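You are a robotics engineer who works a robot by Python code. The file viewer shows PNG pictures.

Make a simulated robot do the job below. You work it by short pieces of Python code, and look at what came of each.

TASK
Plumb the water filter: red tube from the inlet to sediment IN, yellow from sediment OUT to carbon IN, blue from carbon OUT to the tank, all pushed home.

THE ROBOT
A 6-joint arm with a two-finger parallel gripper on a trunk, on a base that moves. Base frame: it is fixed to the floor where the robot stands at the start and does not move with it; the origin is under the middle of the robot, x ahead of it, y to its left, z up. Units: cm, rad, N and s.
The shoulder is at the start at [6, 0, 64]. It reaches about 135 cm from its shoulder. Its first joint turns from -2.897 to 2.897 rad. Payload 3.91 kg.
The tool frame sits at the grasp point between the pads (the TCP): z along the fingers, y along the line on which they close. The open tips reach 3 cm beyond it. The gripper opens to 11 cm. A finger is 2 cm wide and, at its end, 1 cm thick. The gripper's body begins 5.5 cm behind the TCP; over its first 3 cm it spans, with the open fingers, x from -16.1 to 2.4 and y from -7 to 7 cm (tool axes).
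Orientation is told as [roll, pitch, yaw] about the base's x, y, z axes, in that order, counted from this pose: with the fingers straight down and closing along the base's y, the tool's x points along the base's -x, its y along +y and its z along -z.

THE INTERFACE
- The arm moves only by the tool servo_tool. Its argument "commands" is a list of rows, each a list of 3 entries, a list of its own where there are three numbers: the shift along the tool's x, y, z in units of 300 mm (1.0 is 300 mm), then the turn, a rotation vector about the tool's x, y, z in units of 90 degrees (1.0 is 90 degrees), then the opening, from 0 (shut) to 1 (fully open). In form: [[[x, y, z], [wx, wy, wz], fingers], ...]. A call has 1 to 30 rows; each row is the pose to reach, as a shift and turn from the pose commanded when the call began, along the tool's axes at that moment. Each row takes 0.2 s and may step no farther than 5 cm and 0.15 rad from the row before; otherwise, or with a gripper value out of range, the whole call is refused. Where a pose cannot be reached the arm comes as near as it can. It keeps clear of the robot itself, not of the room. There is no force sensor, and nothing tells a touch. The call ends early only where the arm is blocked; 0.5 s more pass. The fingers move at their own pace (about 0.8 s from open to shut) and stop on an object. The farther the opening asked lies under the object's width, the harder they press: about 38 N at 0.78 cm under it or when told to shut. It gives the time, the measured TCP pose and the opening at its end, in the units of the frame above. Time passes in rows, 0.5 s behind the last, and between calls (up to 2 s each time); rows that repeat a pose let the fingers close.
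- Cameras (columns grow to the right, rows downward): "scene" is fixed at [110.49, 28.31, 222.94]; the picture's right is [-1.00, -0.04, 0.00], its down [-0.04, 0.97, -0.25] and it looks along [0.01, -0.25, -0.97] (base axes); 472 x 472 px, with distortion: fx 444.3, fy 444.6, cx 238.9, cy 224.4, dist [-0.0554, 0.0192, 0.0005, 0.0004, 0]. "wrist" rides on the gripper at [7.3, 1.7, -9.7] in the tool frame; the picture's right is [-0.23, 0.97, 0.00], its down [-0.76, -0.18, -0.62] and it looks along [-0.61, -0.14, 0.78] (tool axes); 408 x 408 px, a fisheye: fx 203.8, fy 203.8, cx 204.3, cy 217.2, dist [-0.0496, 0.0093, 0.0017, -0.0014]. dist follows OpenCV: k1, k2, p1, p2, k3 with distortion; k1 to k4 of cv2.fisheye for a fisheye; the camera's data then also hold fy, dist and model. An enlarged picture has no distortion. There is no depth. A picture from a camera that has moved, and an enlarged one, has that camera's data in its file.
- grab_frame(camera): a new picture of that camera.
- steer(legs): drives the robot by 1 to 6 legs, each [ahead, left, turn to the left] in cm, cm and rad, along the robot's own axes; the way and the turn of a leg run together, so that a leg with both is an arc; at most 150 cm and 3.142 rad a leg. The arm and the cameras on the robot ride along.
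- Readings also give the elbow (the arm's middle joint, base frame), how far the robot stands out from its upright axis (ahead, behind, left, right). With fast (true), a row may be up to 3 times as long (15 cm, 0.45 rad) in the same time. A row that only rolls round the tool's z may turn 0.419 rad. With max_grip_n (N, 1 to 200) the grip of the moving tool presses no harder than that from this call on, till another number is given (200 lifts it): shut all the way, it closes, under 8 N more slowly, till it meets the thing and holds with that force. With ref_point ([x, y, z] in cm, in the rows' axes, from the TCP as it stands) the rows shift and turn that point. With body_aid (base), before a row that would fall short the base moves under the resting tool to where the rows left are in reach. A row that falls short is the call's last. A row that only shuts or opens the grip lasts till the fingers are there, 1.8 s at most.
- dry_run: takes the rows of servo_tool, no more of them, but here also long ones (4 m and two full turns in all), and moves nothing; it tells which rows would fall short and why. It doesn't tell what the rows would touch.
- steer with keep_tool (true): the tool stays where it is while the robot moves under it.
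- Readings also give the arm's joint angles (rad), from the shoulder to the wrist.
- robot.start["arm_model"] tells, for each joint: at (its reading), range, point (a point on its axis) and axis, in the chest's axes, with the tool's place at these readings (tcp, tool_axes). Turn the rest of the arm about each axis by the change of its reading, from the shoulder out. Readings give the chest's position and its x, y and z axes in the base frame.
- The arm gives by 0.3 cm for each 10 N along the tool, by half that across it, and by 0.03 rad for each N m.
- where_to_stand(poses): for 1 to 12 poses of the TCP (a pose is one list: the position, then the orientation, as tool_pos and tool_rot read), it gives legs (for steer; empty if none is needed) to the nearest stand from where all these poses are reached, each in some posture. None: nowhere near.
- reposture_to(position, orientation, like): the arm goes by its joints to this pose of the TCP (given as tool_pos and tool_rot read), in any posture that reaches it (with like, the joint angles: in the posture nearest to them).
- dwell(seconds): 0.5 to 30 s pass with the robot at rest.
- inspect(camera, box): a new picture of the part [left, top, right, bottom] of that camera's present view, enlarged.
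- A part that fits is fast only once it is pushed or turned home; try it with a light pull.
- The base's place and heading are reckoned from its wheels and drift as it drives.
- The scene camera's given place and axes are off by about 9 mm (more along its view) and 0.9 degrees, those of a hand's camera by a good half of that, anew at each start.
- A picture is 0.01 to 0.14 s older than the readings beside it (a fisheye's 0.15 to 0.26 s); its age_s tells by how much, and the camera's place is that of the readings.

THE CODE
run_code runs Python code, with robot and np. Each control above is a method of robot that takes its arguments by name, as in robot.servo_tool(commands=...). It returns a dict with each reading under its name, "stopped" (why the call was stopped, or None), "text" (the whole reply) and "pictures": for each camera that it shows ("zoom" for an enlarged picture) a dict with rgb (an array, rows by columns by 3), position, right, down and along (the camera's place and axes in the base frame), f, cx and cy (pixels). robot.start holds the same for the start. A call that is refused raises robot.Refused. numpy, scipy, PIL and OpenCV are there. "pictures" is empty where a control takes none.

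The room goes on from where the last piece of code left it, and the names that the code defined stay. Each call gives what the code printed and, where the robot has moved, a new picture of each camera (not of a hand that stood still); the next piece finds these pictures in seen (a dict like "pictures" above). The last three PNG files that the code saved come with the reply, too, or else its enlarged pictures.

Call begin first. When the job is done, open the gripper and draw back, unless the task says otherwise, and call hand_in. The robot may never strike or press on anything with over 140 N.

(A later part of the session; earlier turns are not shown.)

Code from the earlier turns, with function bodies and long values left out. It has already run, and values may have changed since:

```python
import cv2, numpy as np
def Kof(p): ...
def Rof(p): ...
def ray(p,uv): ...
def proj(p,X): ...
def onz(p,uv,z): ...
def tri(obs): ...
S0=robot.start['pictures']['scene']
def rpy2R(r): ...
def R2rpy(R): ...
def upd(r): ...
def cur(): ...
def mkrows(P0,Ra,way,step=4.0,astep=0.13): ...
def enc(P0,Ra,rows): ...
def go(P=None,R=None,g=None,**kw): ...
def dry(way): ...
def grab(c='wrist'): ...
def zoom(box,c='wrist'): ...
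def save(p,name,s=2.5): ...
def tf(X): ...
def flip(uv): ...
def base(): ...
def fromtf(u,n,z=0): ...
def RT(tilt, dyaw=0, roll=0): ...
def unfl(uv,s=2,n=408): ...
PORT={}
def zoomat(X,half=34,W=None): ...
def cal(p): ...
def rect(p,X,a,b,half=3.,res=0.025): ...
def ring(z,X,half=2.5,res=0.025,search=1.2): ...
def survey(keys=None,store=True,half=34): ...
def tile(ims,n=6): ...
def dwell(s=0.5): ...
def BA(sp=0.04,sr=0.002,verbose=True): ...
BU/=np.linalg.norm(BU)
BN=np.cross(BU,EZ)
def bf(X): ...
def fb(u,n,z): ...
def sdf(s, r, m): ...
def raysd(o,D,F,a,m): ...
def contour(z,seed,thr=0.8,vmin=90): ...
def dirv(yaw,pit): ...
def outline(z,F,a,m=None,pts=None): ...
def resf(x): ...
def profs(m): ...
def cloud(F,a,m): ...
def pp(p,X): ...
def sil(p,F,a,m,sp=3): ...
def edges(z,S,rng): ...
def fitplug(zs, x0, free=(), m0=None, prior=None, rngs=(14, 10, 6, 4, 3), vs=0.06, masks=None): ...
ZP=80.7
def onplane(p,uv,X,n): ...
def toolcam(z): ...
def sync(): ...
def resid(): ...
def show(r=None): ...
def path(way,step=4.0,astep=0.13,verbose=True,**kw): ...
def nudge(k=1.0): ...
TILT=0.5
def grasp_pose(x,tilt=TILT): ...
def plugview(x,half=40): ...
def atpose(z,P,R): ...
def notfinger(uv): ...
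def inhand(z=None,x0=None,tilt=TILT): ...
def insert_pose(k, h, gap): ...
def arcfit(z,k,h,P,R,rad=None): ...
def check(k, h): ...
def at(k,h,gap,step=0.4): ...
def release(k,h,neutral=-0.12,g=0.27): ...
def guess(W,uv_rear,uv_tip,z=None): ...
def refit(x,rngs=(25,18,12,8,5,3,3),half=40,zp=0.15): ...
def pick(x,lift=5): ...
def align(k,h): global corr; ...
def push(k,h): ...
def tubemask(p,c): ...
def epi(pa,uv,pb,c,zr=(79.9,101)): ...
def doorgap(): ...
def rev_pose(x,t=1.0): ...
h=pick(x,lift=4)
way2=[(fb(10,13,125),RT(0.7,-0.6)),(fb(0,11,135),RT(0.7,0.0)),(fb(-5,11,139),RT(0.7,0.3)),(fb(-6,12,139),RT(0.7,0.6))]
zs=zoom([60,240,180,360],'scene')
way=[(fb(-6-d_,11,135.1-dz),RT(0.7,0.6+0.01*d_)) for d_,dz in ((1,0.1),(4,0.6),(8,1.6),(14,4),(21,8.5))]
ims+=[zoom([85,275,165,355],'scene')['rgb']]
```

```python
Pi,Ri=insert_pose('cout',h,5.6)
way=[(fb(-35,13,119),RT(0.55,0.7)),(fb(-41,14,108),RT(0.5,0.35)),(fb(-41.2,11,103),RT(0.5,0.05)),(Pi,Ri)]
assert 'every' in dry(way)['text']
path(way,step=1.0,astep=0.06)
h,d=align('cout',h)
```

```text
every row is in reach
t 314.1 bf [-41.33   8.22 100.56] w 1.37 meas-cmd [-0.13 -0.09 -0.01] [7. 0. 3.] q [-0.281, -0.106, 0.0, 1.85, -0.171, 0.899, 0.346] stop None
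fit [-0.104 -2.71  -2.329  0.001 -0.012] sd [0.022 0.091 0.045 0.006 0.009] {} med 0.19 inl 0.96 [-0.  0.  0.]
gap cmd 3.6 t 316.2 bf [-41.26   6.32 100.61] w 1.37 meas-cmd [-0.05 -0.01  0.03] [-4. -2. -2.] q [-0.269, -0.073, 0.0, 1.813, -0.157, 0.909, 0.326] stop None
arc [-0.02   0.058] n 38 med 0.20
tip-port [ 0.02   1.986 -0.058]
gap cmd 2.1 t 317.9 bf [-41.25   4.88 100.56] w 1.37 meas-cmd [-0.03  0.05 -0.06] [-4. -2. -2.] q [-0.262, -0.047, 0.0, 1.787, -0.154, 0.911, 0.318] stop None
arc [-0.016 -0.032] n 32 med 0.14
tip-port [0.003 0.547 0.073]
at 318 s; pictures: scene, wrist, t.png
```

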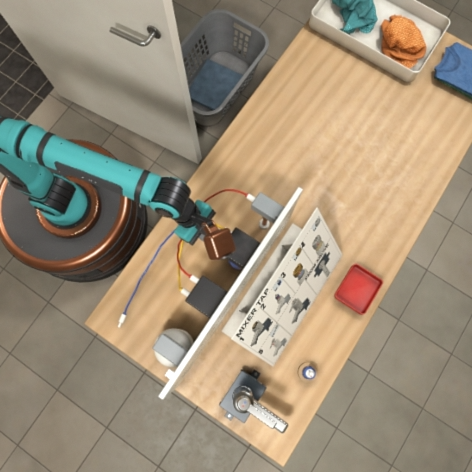

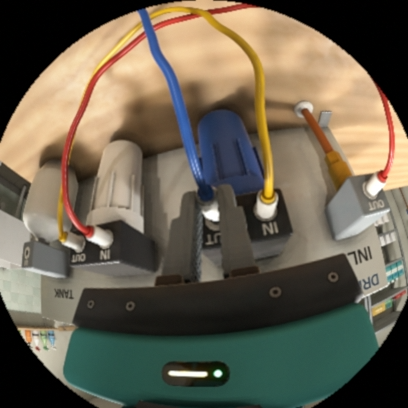

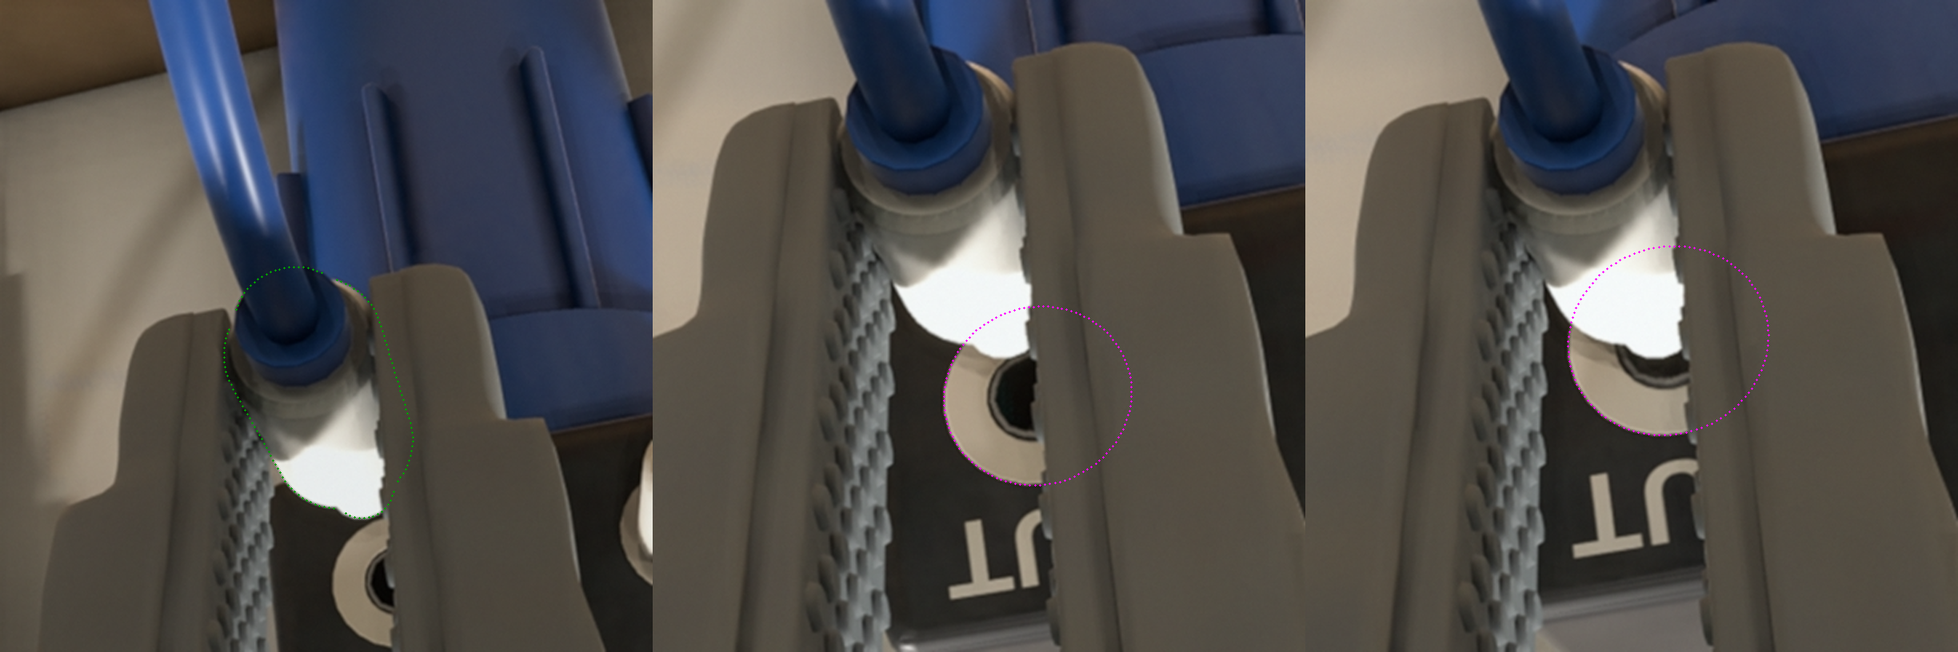

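```python
def push(k,h):
    at(k,h,0.8,0.3);assert resid()[0][1]<0.3,'blocked early'
    ims=[]
    at(k,h,0.1,0.2)
    for g in (-0.5,0.25,-0.45):
        at(k,h,g,0.2);d,i=check(k,h);ims.append(i)
    save(np.hstack(ims),'t.png',0.8)
push('cout',h)
```

```text
gap cmd 0.8 t 319.7 bf [-41.17   3.65 100.68] w 1.37 meas-cmd [0.05 0.12 0.1 ] [-9. -2. -2.] q [-0.257, -0.026, 0.0, 1.765, -0.148, 0.913, 0.309] stop None
gap cmd 0.1 t 321.3 bf [-41.4    3.18 100.7 ] w 1.37 meas-cmd [-0.18  0.35  0.12] [-12.   1.  -2.] q [-0.255, -0.017, 0.0, 1.754, -0.148, 0.92, 0.307] stop None
gap cmd -0.5 t 322.6 bf [-41.19   2.87 100.59] w 1.37 meas-cmd [0.03 0.64 0.01] [-14.   1.  -2.] q [-0.253, -0.009, 0.0, 1.745, -0.145, 0.922, 0.302] stop None
arc [ 0.017 -0.097] n 18 med 0.13
tip-port [-0.032 -1.461  0.093]
gap cmd 0.25 t 324.1 bf [-41.37   2.8  100.69] w 1.37 meas-cmd [-0.15 -0.19  0.11] [ 5. -1.  4.] q [-0.255, -0.019, 0.0, 1.759, -0.154, 0.899, 0.309] stop None
arc [-0.001 -0.04 ] n 20 med 0.20
tip-port [-0.014 -1.538  0.037]
gap cmd -0.45 t 325.7 bf [-41.31   2.81 100.74] w 1.37 meas-cmd [-0.09  0.52  0.16] [-13.   1.  -0.] q [-0.253, -0.009, 0.0, 1.745, -0.148, 0.922, 0.304] stop None
arc [ 0.007 -0.068] n 18 med 0.16
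tip-port [-0.022 -1.529  0.065]
at 326 s; pictures: scene, wrist, t.png
```

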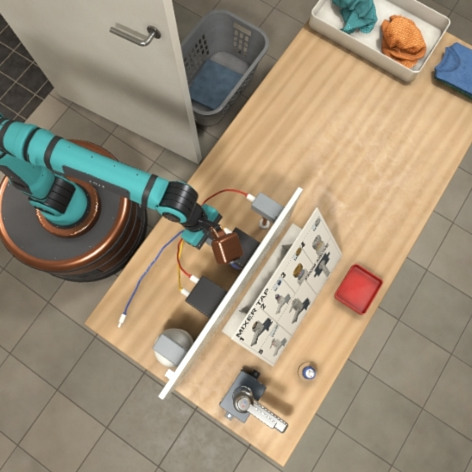

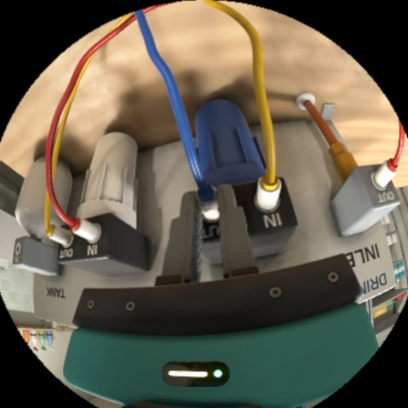

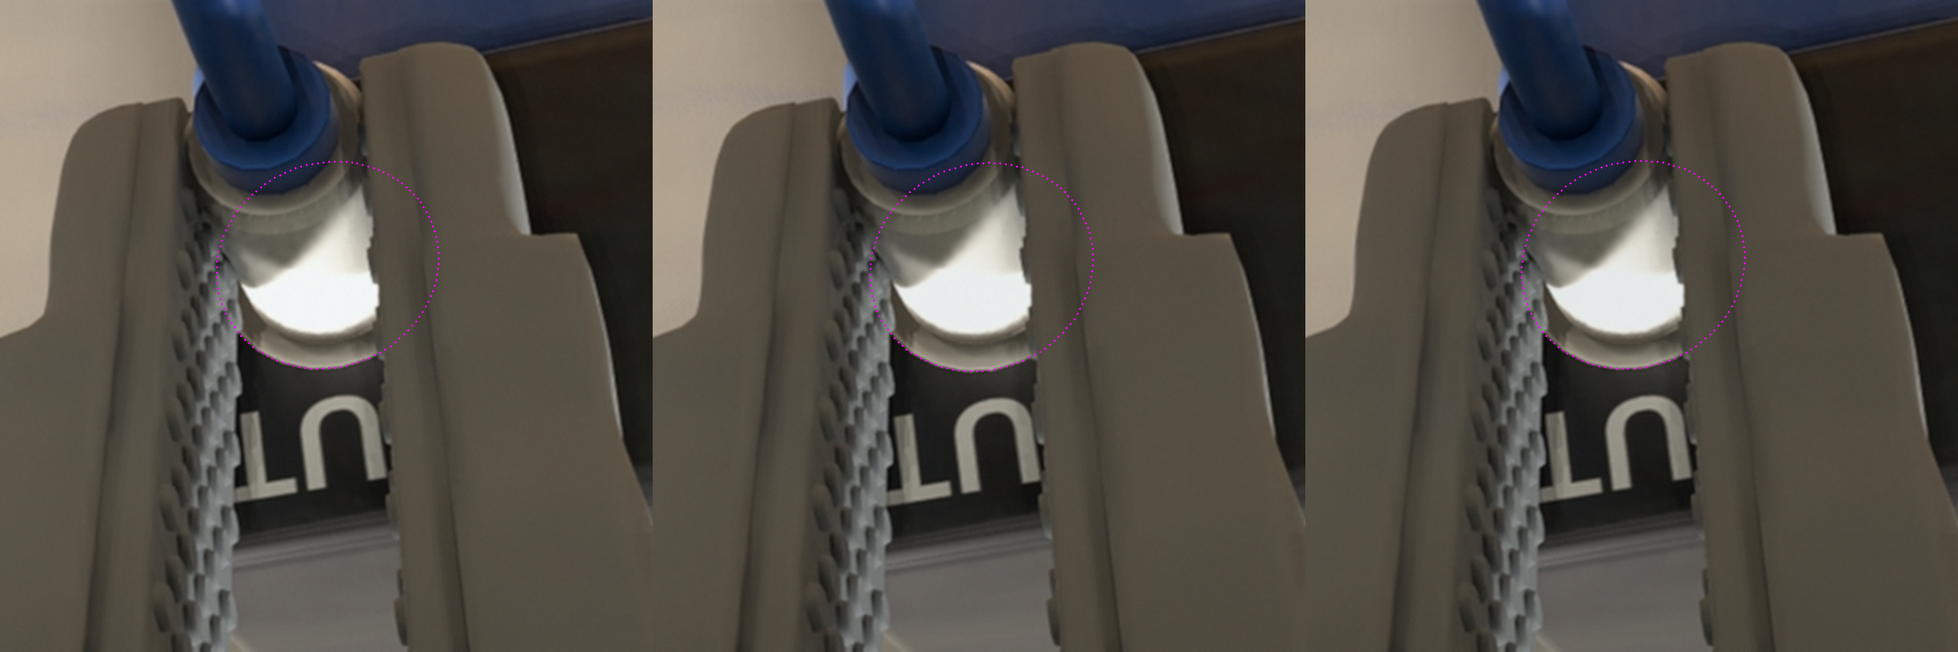

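```python
ims=[]
for g in (-0.65,0.5,-0.5):
    at('cout',h,g,0.2);d,i=check('cout',h);ims.append(i)
save(np.hstack(ims),'t.png',0.8)
```

```text
gap cmd -0.65 t 326.6 bf [-41.31   2.79 100.75] w 1.37 meas-cmd [-0.08  0.71  0.17] [-15.   3.  -0.] q [-0.253, -0.005, 0.0, 1.742, -0.145, 0.927, 0.302] stop None
arc [ 0.005 -0.068] n 18 med 0.16
tip-port [-0.02  -1.542  0.065]
gap cmd 0.5 t 328.4 bf [-41.24   2.94 100.6 ] w 1.37 meas-cmd [-0.02 -0.29  0.02] [11.  2. -1.] q [-0.257, -0.021, 0.0, 1.763, -0.159, 0.894, 0.316] stop None
arc [ 0.02 -0.08] n 20 med 0.19
tip-port [-0.035 -1.394  0.076]
gap cmd -0.5 t 330.3 bf [-41.3    2.75 100.63] w 1.37 meas-cmd [-0.07  0.52  0.05] [-12.   2.  -3.] q [-0.253, -0.009, 0.0, 1.745, -0.147, 0.922, 0.304] stop None
arc [-0.    -0.047] n 18 med 0.18
tip-port [-0.015 -1.584  0.044]
at 330 s; pictures: scene, wrist, t.png
```

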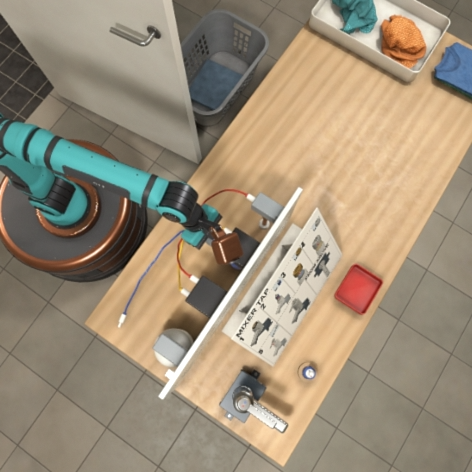

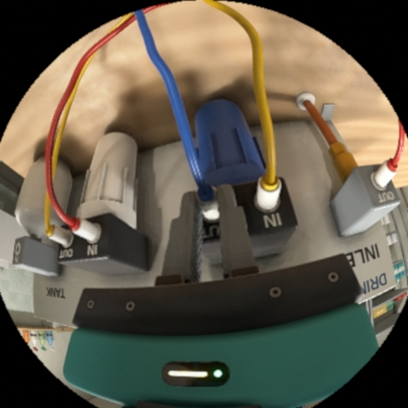

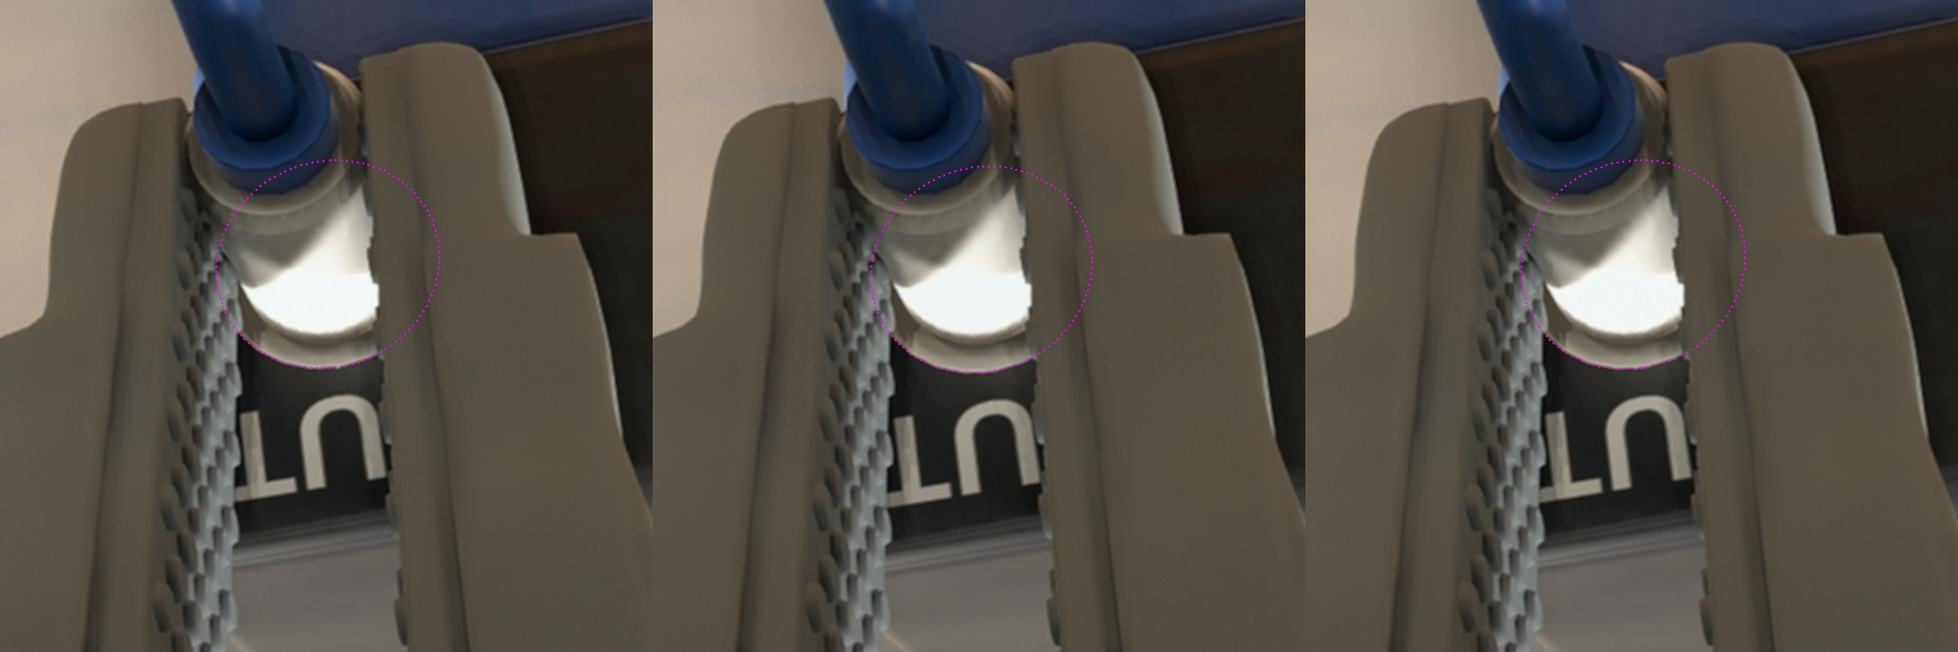

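```python
release('cout',h,0.0)
go(fb(-14,20,110),RT(0.2),0.32);dwell()
Wa=grab();save(Wa['rgb'][::-1,::-1].copy(),'w1.png')
```

```text
gap cmd 0.0 t 331.7 bf [-41.29   2.78 100.58] w 1.37 meas-cmd [-0.07  0.05  0.  ] [-3.  0. -1.] q [-0.255, -0.016, 0.0, 1.754, -0.15, 0.908, 0.307] stop None
t 332.3 bf [-41.18   2.87 100.55] w 2.99 meas-cmd [ 0.04  0.13 -0.03] [-3.  0. -1.] q [-0.255, -0.014, 0.0, 1.754, -0.15, 0.909, 0.305] stop None
t 334.7 bf [-41.25   7.76 107.59] w 2.99 meas-cmd [-0.02  0.02  0.01] [-3.  0. -1.] q [-0.278, -0.098, 0.0, 1.712, -0.152, 1.037, 0.311] stop None
t 336.8 bf [-14.16  20.02 110.06] w 3.54 meas-cmd [-0.16  0.02  0.06] [ 0. -1. -1.] q [0.269, -0.197, 0.0, 1.719, 0.058, 1.426, -0.284] stop None
at 337 s; pictures: scene, wrist, w1.png
```

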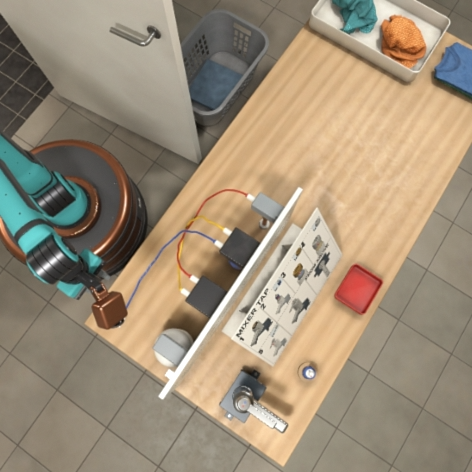

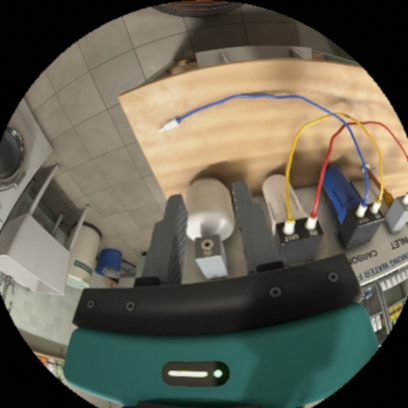

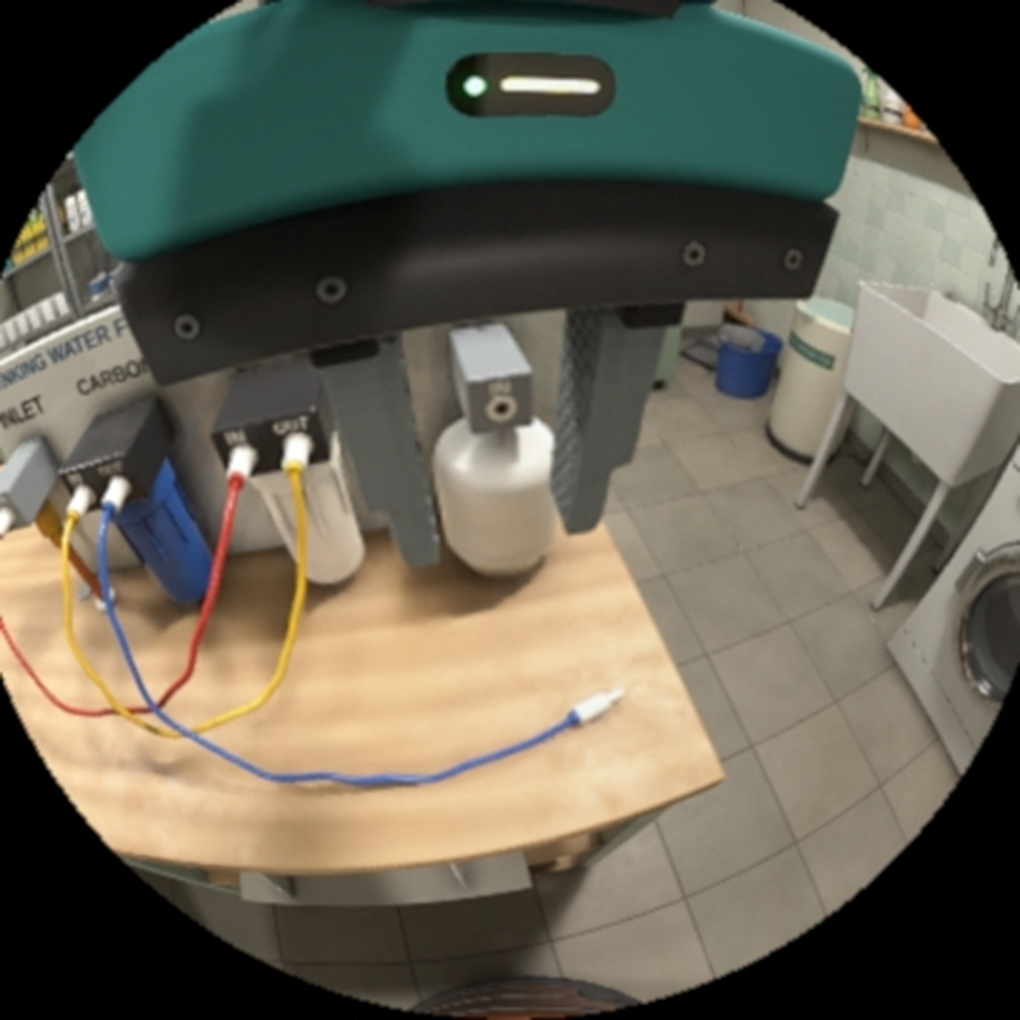

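```python
x=guess(Wa,flip((570,720)),flip((623,692)));print(x)
Pg,Rg=grasp_pose(x)
way=[(fb(-9,19,103),RT(TILT,x[3]*0.8),0.32),(Pg+[0,0,9],Rg)]
assert 'every' in dry(way)['text']
path(way);dwell()
x,i0=refit(x);save(i0,'t0.png',1)
assert abs(x[2]-ZP)<0.3
h=pick(x,lift=4)
```

```text
len 4.869974041594588
[-6.102 15.647 80.7   -1.348  0.   ]
every row is in reach
t 340.2 bf [-8.65 16.34 92.37] w 3.54 meas-cmd [0.03 0.11 0.21] [ 6. -3. -7.] q [0.161, -0.103, 0.0, 1.997, -0.52, 1.096, 1.389] stop None
fit [-6.14  15.333 80.668 -1.342  0.009] sd [0.071 0.013 0.079 0.005 0.015] {} med 0.21 inl 0.98 [-0.  0. -0.]
t 341.6 bf [-8.64 16.05 85.61] w 3.54 meas-cmd [ 0.08  0.11 -0.05] [ 1. -1. -3.] q [0.159, -0.065, 0.0, 2.084, -0.557, 0.988, 1.456] stop None
fit [-6.014 15.338 80.776 -1.34   0.005] sd [0.055 0.009 0.035 0.003 0.007] {} med 0.19 inl 0.99 [-0.  0.  0.]
t 343.0 bf [-8.63 15.88 83.17] w 3.54 meas-cmd [-0.04 -0.06  0.01] [ 1. -1. -6.] q [0.161, -0.045, 0.0, 2.114, -0.574, 0.944, 1.485] stop None
t 344.0 bf [-8.63 15.93 83.21] w 1.38 meas-cmd [-0.03 -0.01  0.05] [ 1. -1. -4.] q [0.161, -0.045, 0.0, 2.114, -0.574, 0.946, 1.484] stop None
t 345.6 bf [-8.72 15.83 87.18] w 1.37 meas-cmd [-0.13 -0.11  0.02] [ 0. -2. -3.] q [0.161, -0.072, 0.0, 2.061, -0.545, 1.012, 1.433] stop None
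fit [-0.068 -2.661 -2.481  0.     0.007] sd [0.022 0.088 0.044 0.006 0.008] {} med 0.23 inl 0.87 [-0.  0.  0.]
at 346 s; pictures: scene, wrist, t0.png, t.png
```

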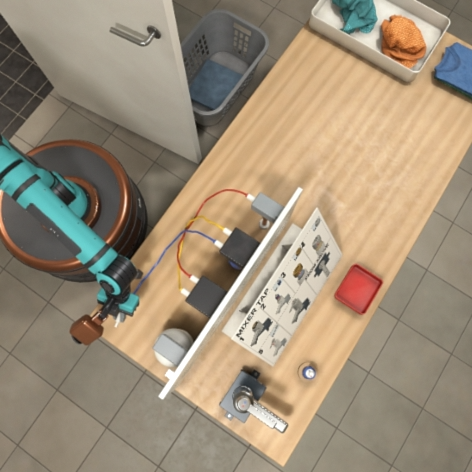

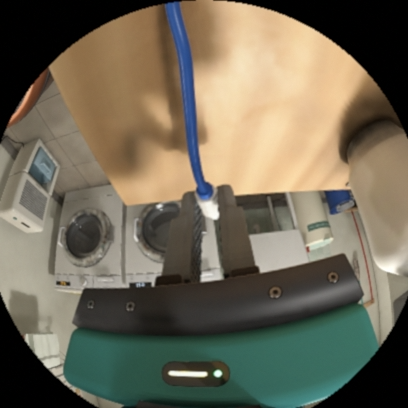

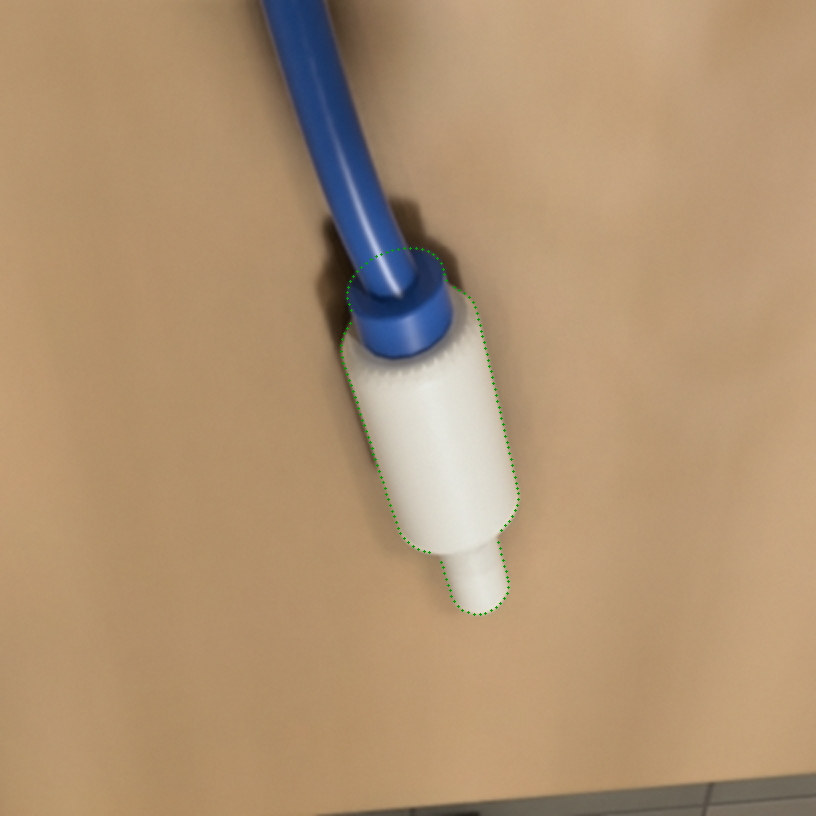

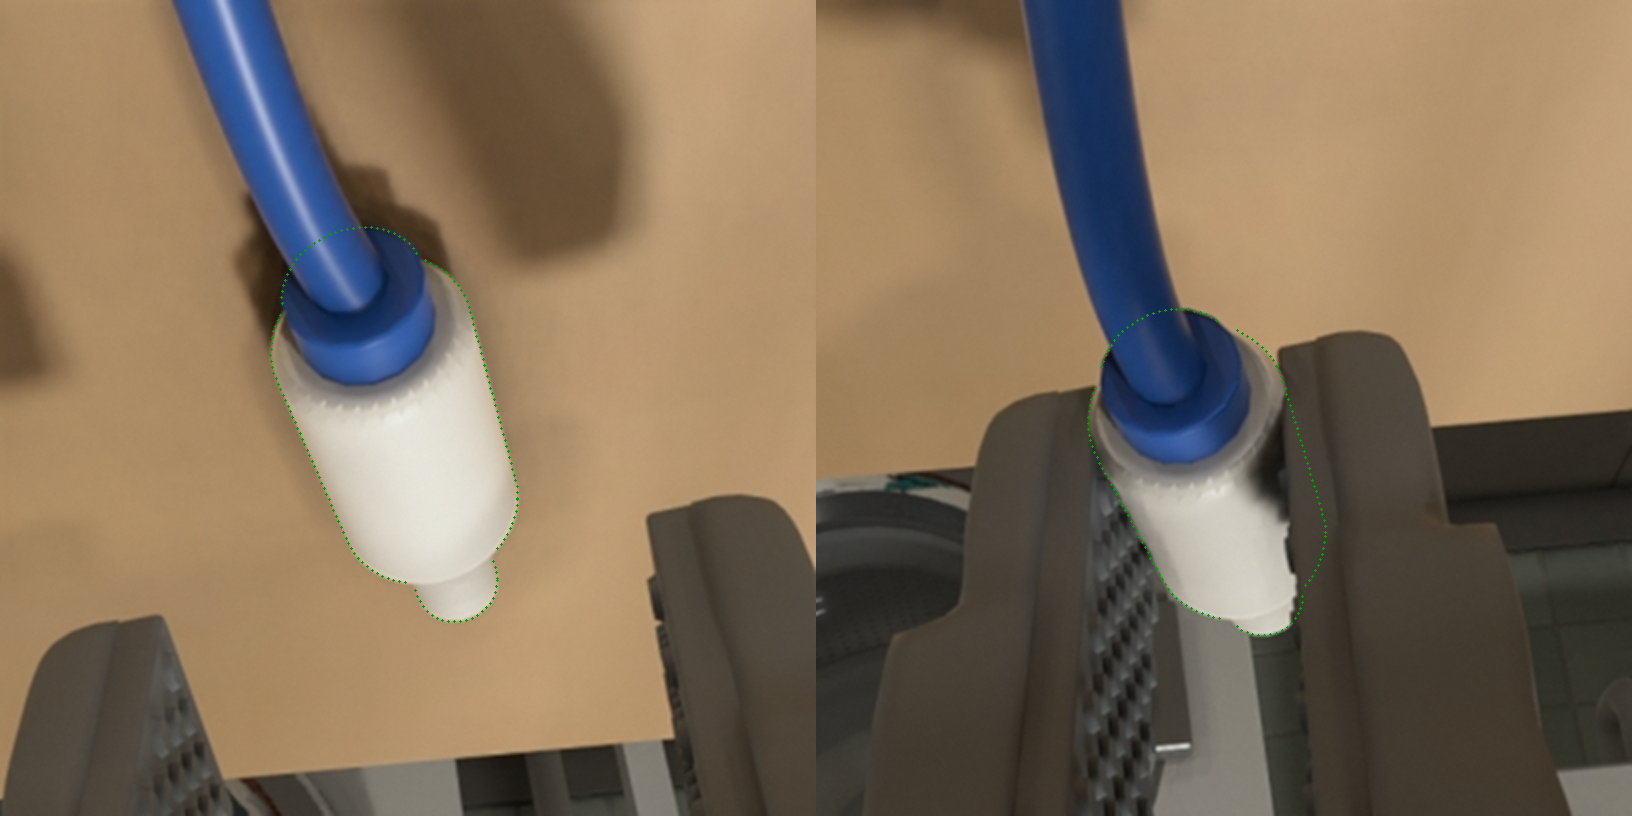

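```python
Pi,Ri=insert_pose('tank',h,5.6)
way=[(fb(-11,16,98),RT(TILT,-0.9)),(fb(-11,13,101),RT(TILT,-0.15)),(Pi,Ri)]
assert 'every' in dry(way)['text']
path(way,step=1.5,astep=0.08)
h,d=align('tank',h)
```

```text
every row is in reach
t 351.3 bf [-10.01   8.21 100.72] w 1.37 meas-cmd [-0.08 -0.03 -0.07] [0. 3. 1.] q [0.309, -0.084, 0.0, 1.819, 0.187, 0.939, -0.398] stop None
fit [-0.065 -2.667 -2.483 -0.003  0.008] sd [0.025 0.092 0.047 0.007 0.009] {} med 0.58 inl 0.74 [-0.  0.  0.]
gap cmd 3.6 t 353.3 bf [-10.01   6.23 100.79] w 1.37 meas-cmd [-0.08 -0.02 -0.01] [ 2. -1. -1.] q [0.298, -0.052, 0.0, 1.787, 0.182, 0.939, -0.387] stop None
arc [-0.012  0.025] n 40 med 0.20
tip-port [ 0.012  1.982 -0.025]
gap cmd 2.1 t 354.9 bf [ -9.77   4.72 100.78] w 1.37 meas-cmd [ 0.17 -0.03 -0.03] [1. 0. 1.] q [0.291, -0.028, 0.0, 1.763, 0.178, 0.939, -0.379] stop None
arc [-0.123  0.065] n 33 med 0.16
tip-port [ 0.114  0.473 -0.047]
at 355 s; pictures: scene, wrist, t.png
```

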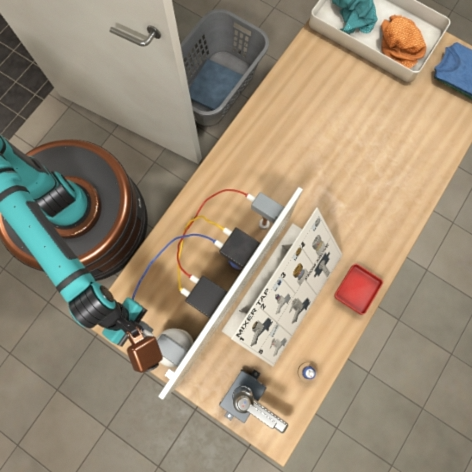

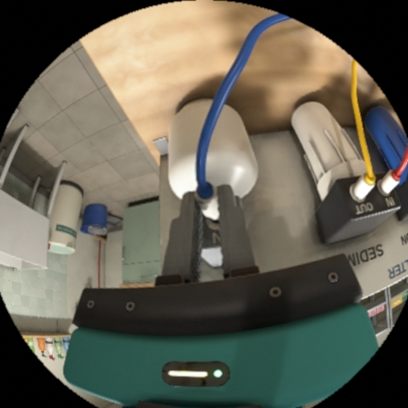

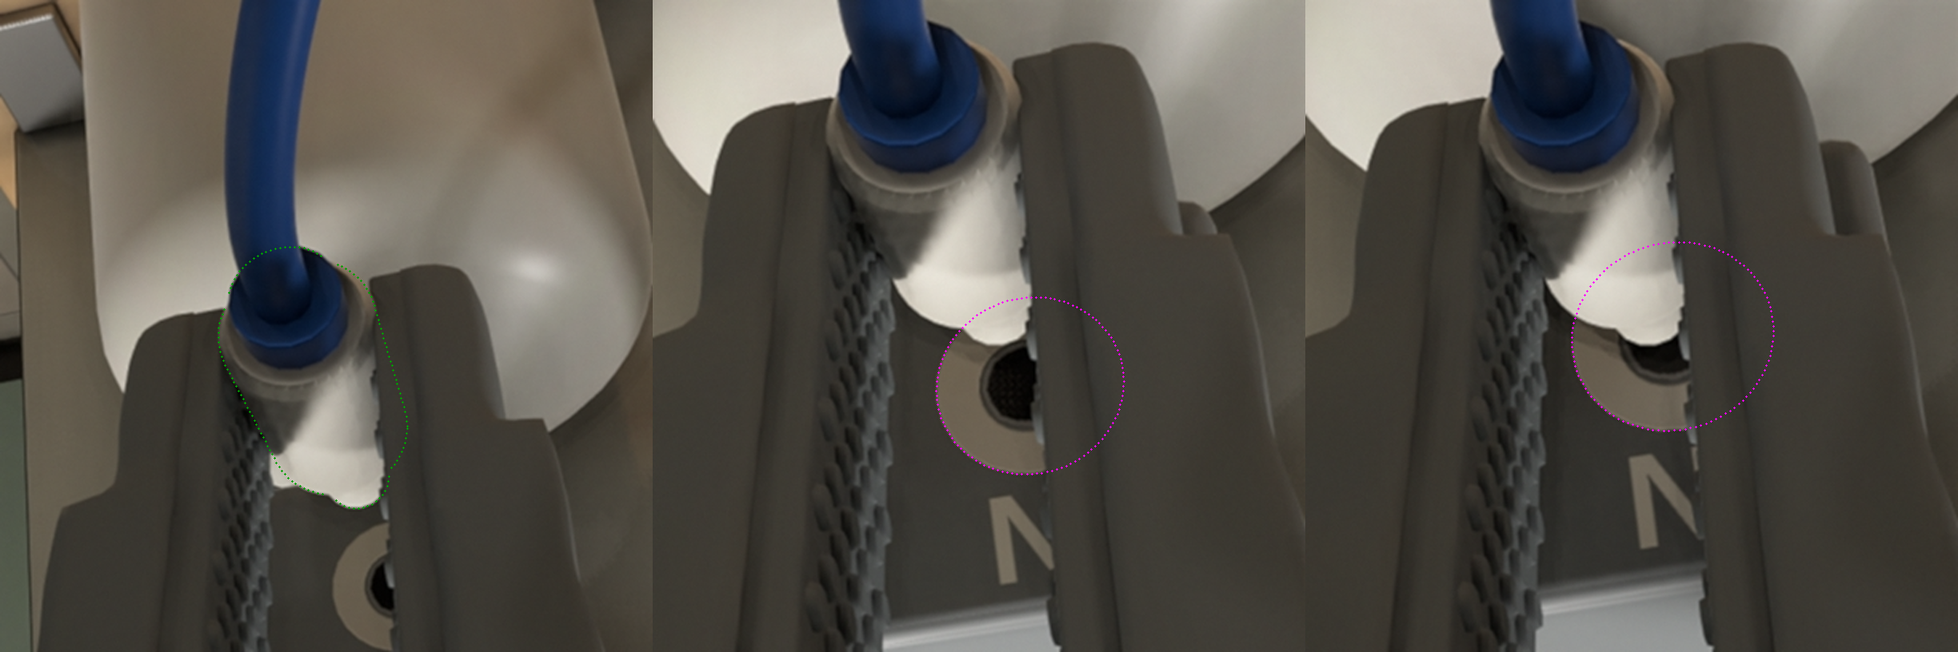

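```python
at('tank',h,1.8);d,_=check('tank',h)
push('tank',h)
```

```text
gap cmd 1.8 t 356.0 bf [ -9.96   4.52 100.91] w 1.37 meas-cmd [0.04 0.08 0.07] [ 3. -1.  0.] q [0.29, -0.024, 0.0, 1.756, 0.176, 0.939, -0.375] stop None
arc [-0.105 -0.03 ] n 34 med 0.16
tip-port [0.028 0.276 0.075]
gap cmd 0.8 t 357.7 bf [ -9.95   3.61 100.86] w 1.37 meas-cmd [0.05 0.17 0.02] [-6. -1.  2.] q [0.283, -0.007, 0.0, 1.737, 0.169, 0.948, -0.367] stop None
gap cmd 0.1 t 359.3 bf [ -9.98   2.85 100.84] w 1.37 meas-cmd [ 0.02  0.11 -0.  ] [-11.   1.   0.] q [0.279, 0.003, 0.0, 1.726, 0.164, 0.951, -0.36] stop None
gap cmd -0.5 t 360.8 bf [ -9.96   2.49 100.89] w 1.37 meas-cmd [0.04 0.35 0.05] [-11.   2.   1.] q [0.278, 0.012, 0.0, 1.716, 0.161, 0.955, -0.356] stop None
arc [-0.105  0.1  ] n 14 med 0.13
tip-port [ 0.027 -1.755 -0.055]
gap cmd 0.25 t 362.1 bf [-10.01   2.6  100.75] w 1.37 meas-cmd [-0.01 -0.29 -0.09] [ 8. -0.  1.] q [0.281, 0.002, 0.0, 1.73, 0.173, 0.93, -0.365] stop None
arc [-0.09   0.084] n 16 med 0.16
tip-port [ 0.013 -1.644 -0.038]
gap cmd -0.45 t 363.6 bf [ -9.96   2.56 100.81] w 1.37 meas-cmd [ 0.05  0.36 -0.03] [-9.  1.  1.] q [0.278, 0.012, 0.0, 1.716, 0.166, 0.955, -0.36] stop None
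arc [-0.096  0.072] n 14 med 0.17
tip-port [ 0.019 -1.688 -0.027]
at 364 s; pictures: scene, wrist, t.png
```

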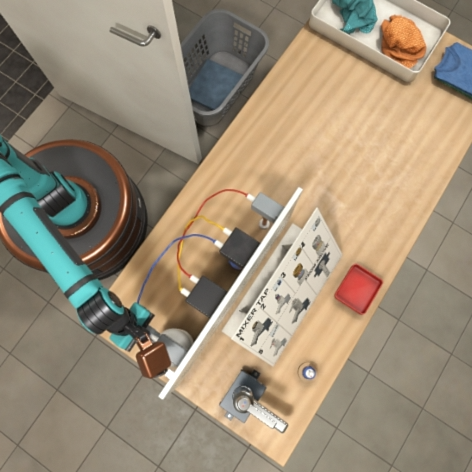

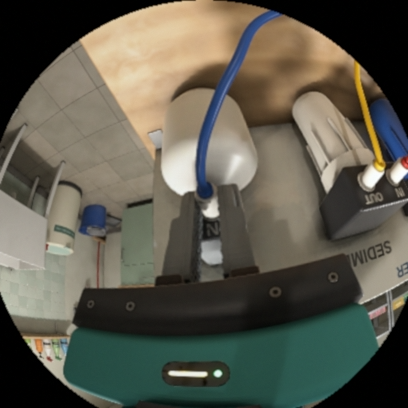

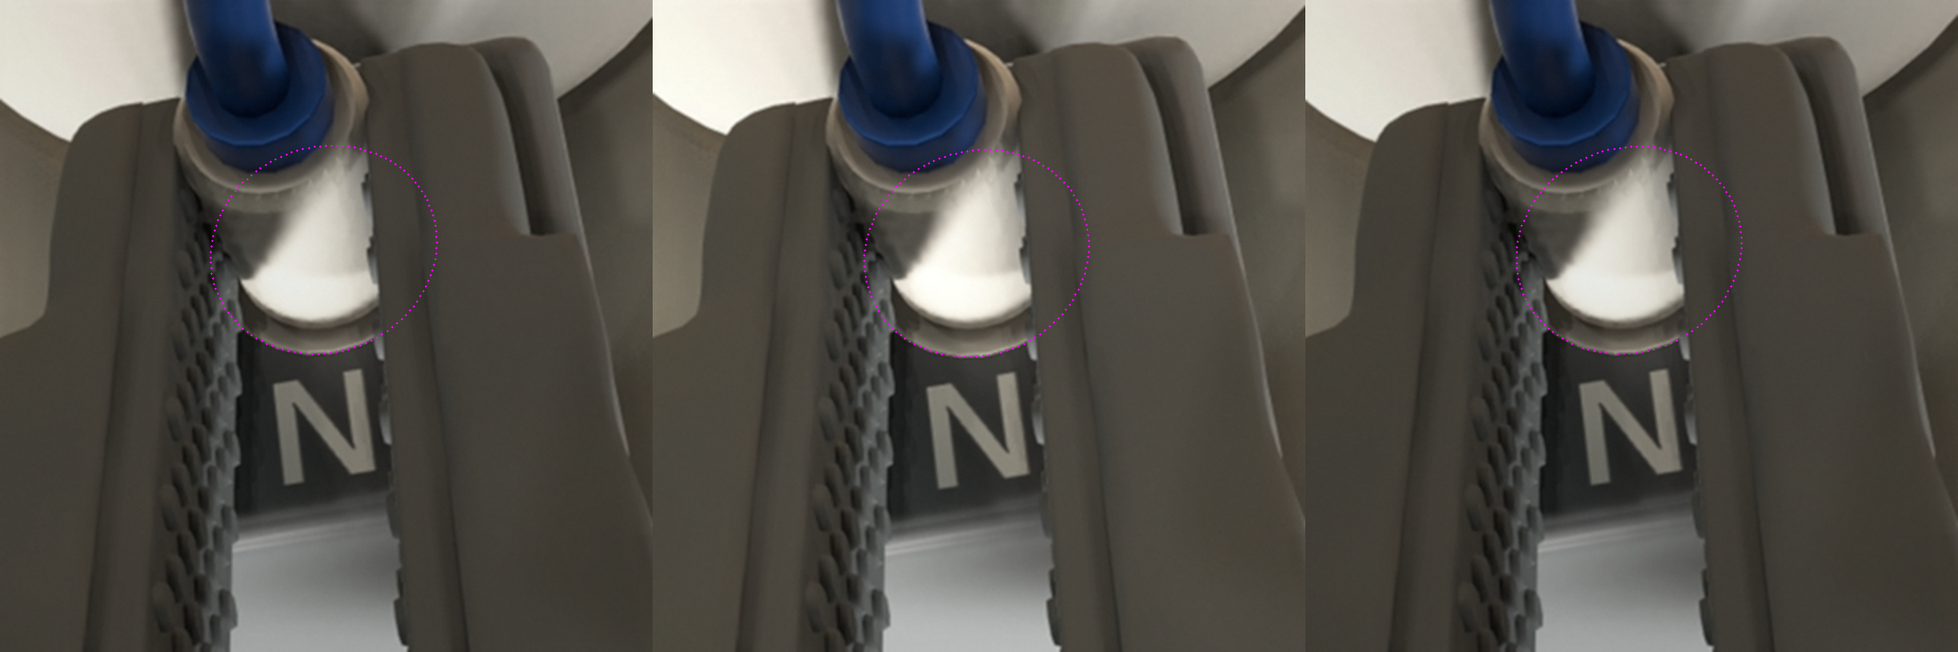

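```python
release('tank',h,-0.12)
path([(fb(-12,10,118),RT(0.3),1.0)])
ims=[]
for u_,ks in ((-13,['tank']),(-27,['sout','sin']),(-43,['cout','cin']),(-57,['inlet'])):
    w=[(fb(u_,-7.2,117),RT(0.0))];assert 'every' in dry(w)['text']
    path(w,step=3);dwell();W=grab()
    for k in ks:
        z=zoomat(PORT[k]+1.2*BN,34,cal(W));im,g=rect(cal(z),PORT[k]+1.2*BN,BU,-BN,2.6,0.01);ims.append(im)
save(tile(ims[::-1],3),'t.png',1)
```

```text
gap cmd -0.12 t 364.6 bf [ -9.97   2.58 100.79] w 1.37 meas-cmd [ 0.03  0.05 -0.05] [-5.  1.  1.] q [0.279, 0.009, 0.0, 1.721, 0.168, 0.946, -0.36] stop None
t 365.3 bf [ -9.9    2.55 101.03] w 2.94 meas-cmd [0.1  0.02 0.19] [ 2. -4. -1.] q [0.281, 0.007, 0.0, 1.721, 0.176, 0.942, -0.365] stop None
t 367.8 bf [ -9.99   7.63 107.8 ] w 2.94 meas-cmd [ 0.02  0.1  -0.04] [ 2. -4. -1.] q [0.307, -0.075, 0.0, 1.681, 0.176, 1.068, -0.37] stop None
t 368.8 bf [-11.83  10.15 118.11] w 11.01 meas-cmd [0.17 0.15 0.11] [ 3. -5.  2.] q [0.269, -0.035, 0.0, 1.424, 0.087, 1.461, -0.279] stop None
every row is in reach
t 370.7 bf [-13.    -7.2  117.02] w 11.01 meas-cmd [-0.   -0.    0.02] [ 4. -0.  3.] q [0.171, 0.391, 0.0, 0.873, 0.0, 1.869, -0.185] stop None
every row is in reach
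t 372.8 bf [-27.07  -7.02 116.99] w 11.01 meas-cmd [-0.07  0.18 -0.01] [4. 2. 2.] q [-0.01, 0.361, 0.0, 0.92, -0.003, 1.854, -0.005] stop None
every row is in reach
t 375.6 bf [-43.04  -7.1  117.13] w 11.01 meas-cmd [-0.04  0.1   0.13] [5. 3. 2.] q [-0.216, 0.4, 0.0, 0.857, -0.002, 1.876, 0.201] stop None
every row is in reach
t 377.6 bf [-57.04  -7.26 117.12] w 11.01 meas-cmd [-0.04 -0.06  0.12] [4. 4. 4.] q [-0.382, 0.504, 0.0, 0.691, -0.005, 1.939, 0.365] stop None
at 378 s; pictures: scene, wrist, t.png
```

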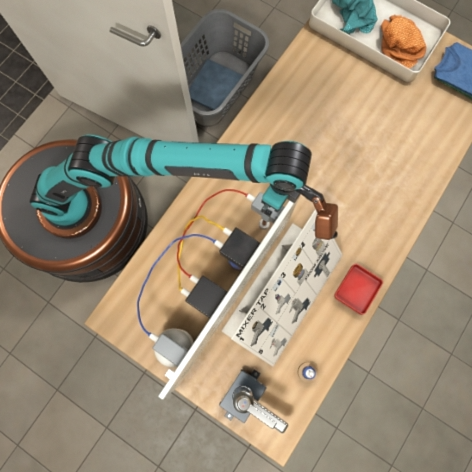

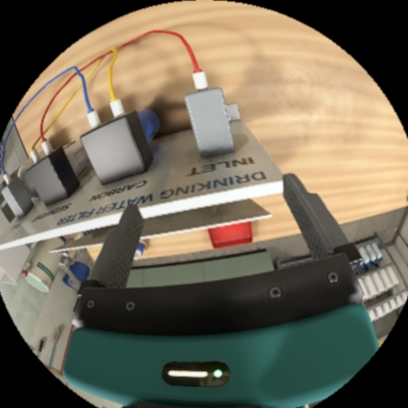

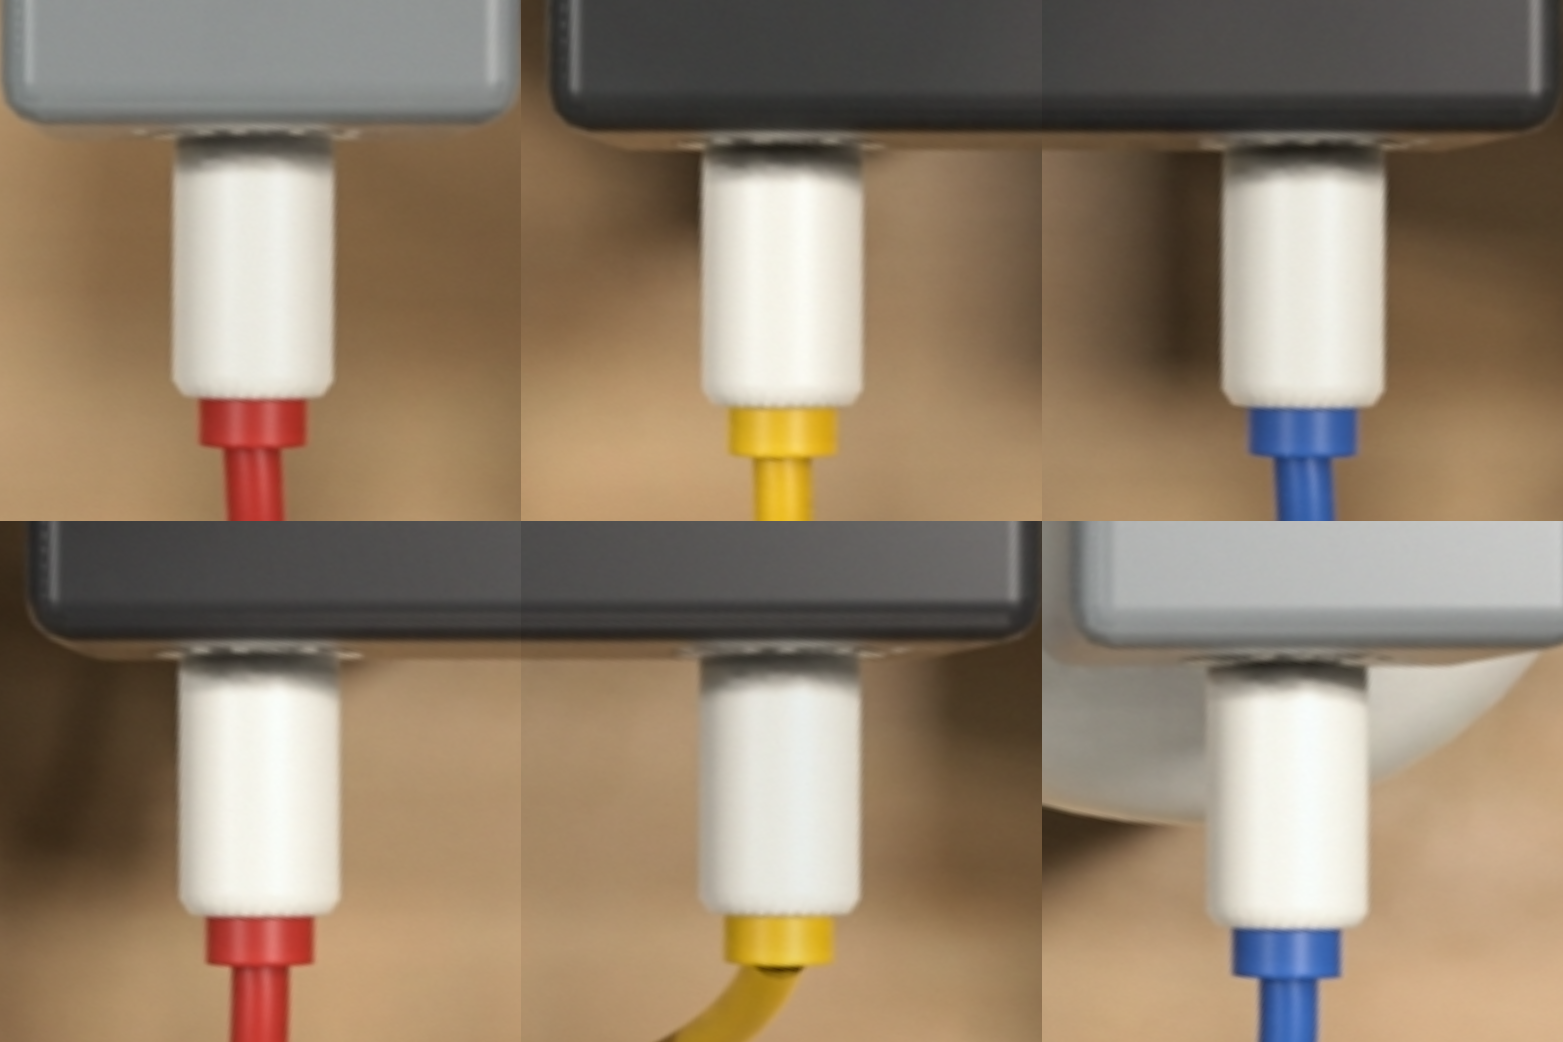

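```python
w=[(fb(-50,8,121),RT(0.2),1.0),(fb(-35,22,116),RT(0.4),1.0)];assert 'every' in dry(w)['text']
path(w,step=3);dwell(3)
W=grab();save(W['rgb'][::-1,::-1].copy(),'w1.png')
Sf=grab('scene');save(np.hstack([S0['rgb'],Sf['rgb']]),'s.png',1.8)
z=zoom([110,120,310,270]);save(z['rgb'][::-1,::-1].copy(),'z.png',2.4)
```

```text
every row is in reach
t 381.8 bf [-34.92  22.08 116.03] w 11.01 meas-cmd [0.08 0.08 0.03] [-4.  3.  1.] q [-0.204, -0.297, 0.0, 1.71, -0.079, 1.337, 0.194] stop None
at 385 s; pictures: scene, wrist, w1.png, s.png, z.png
```

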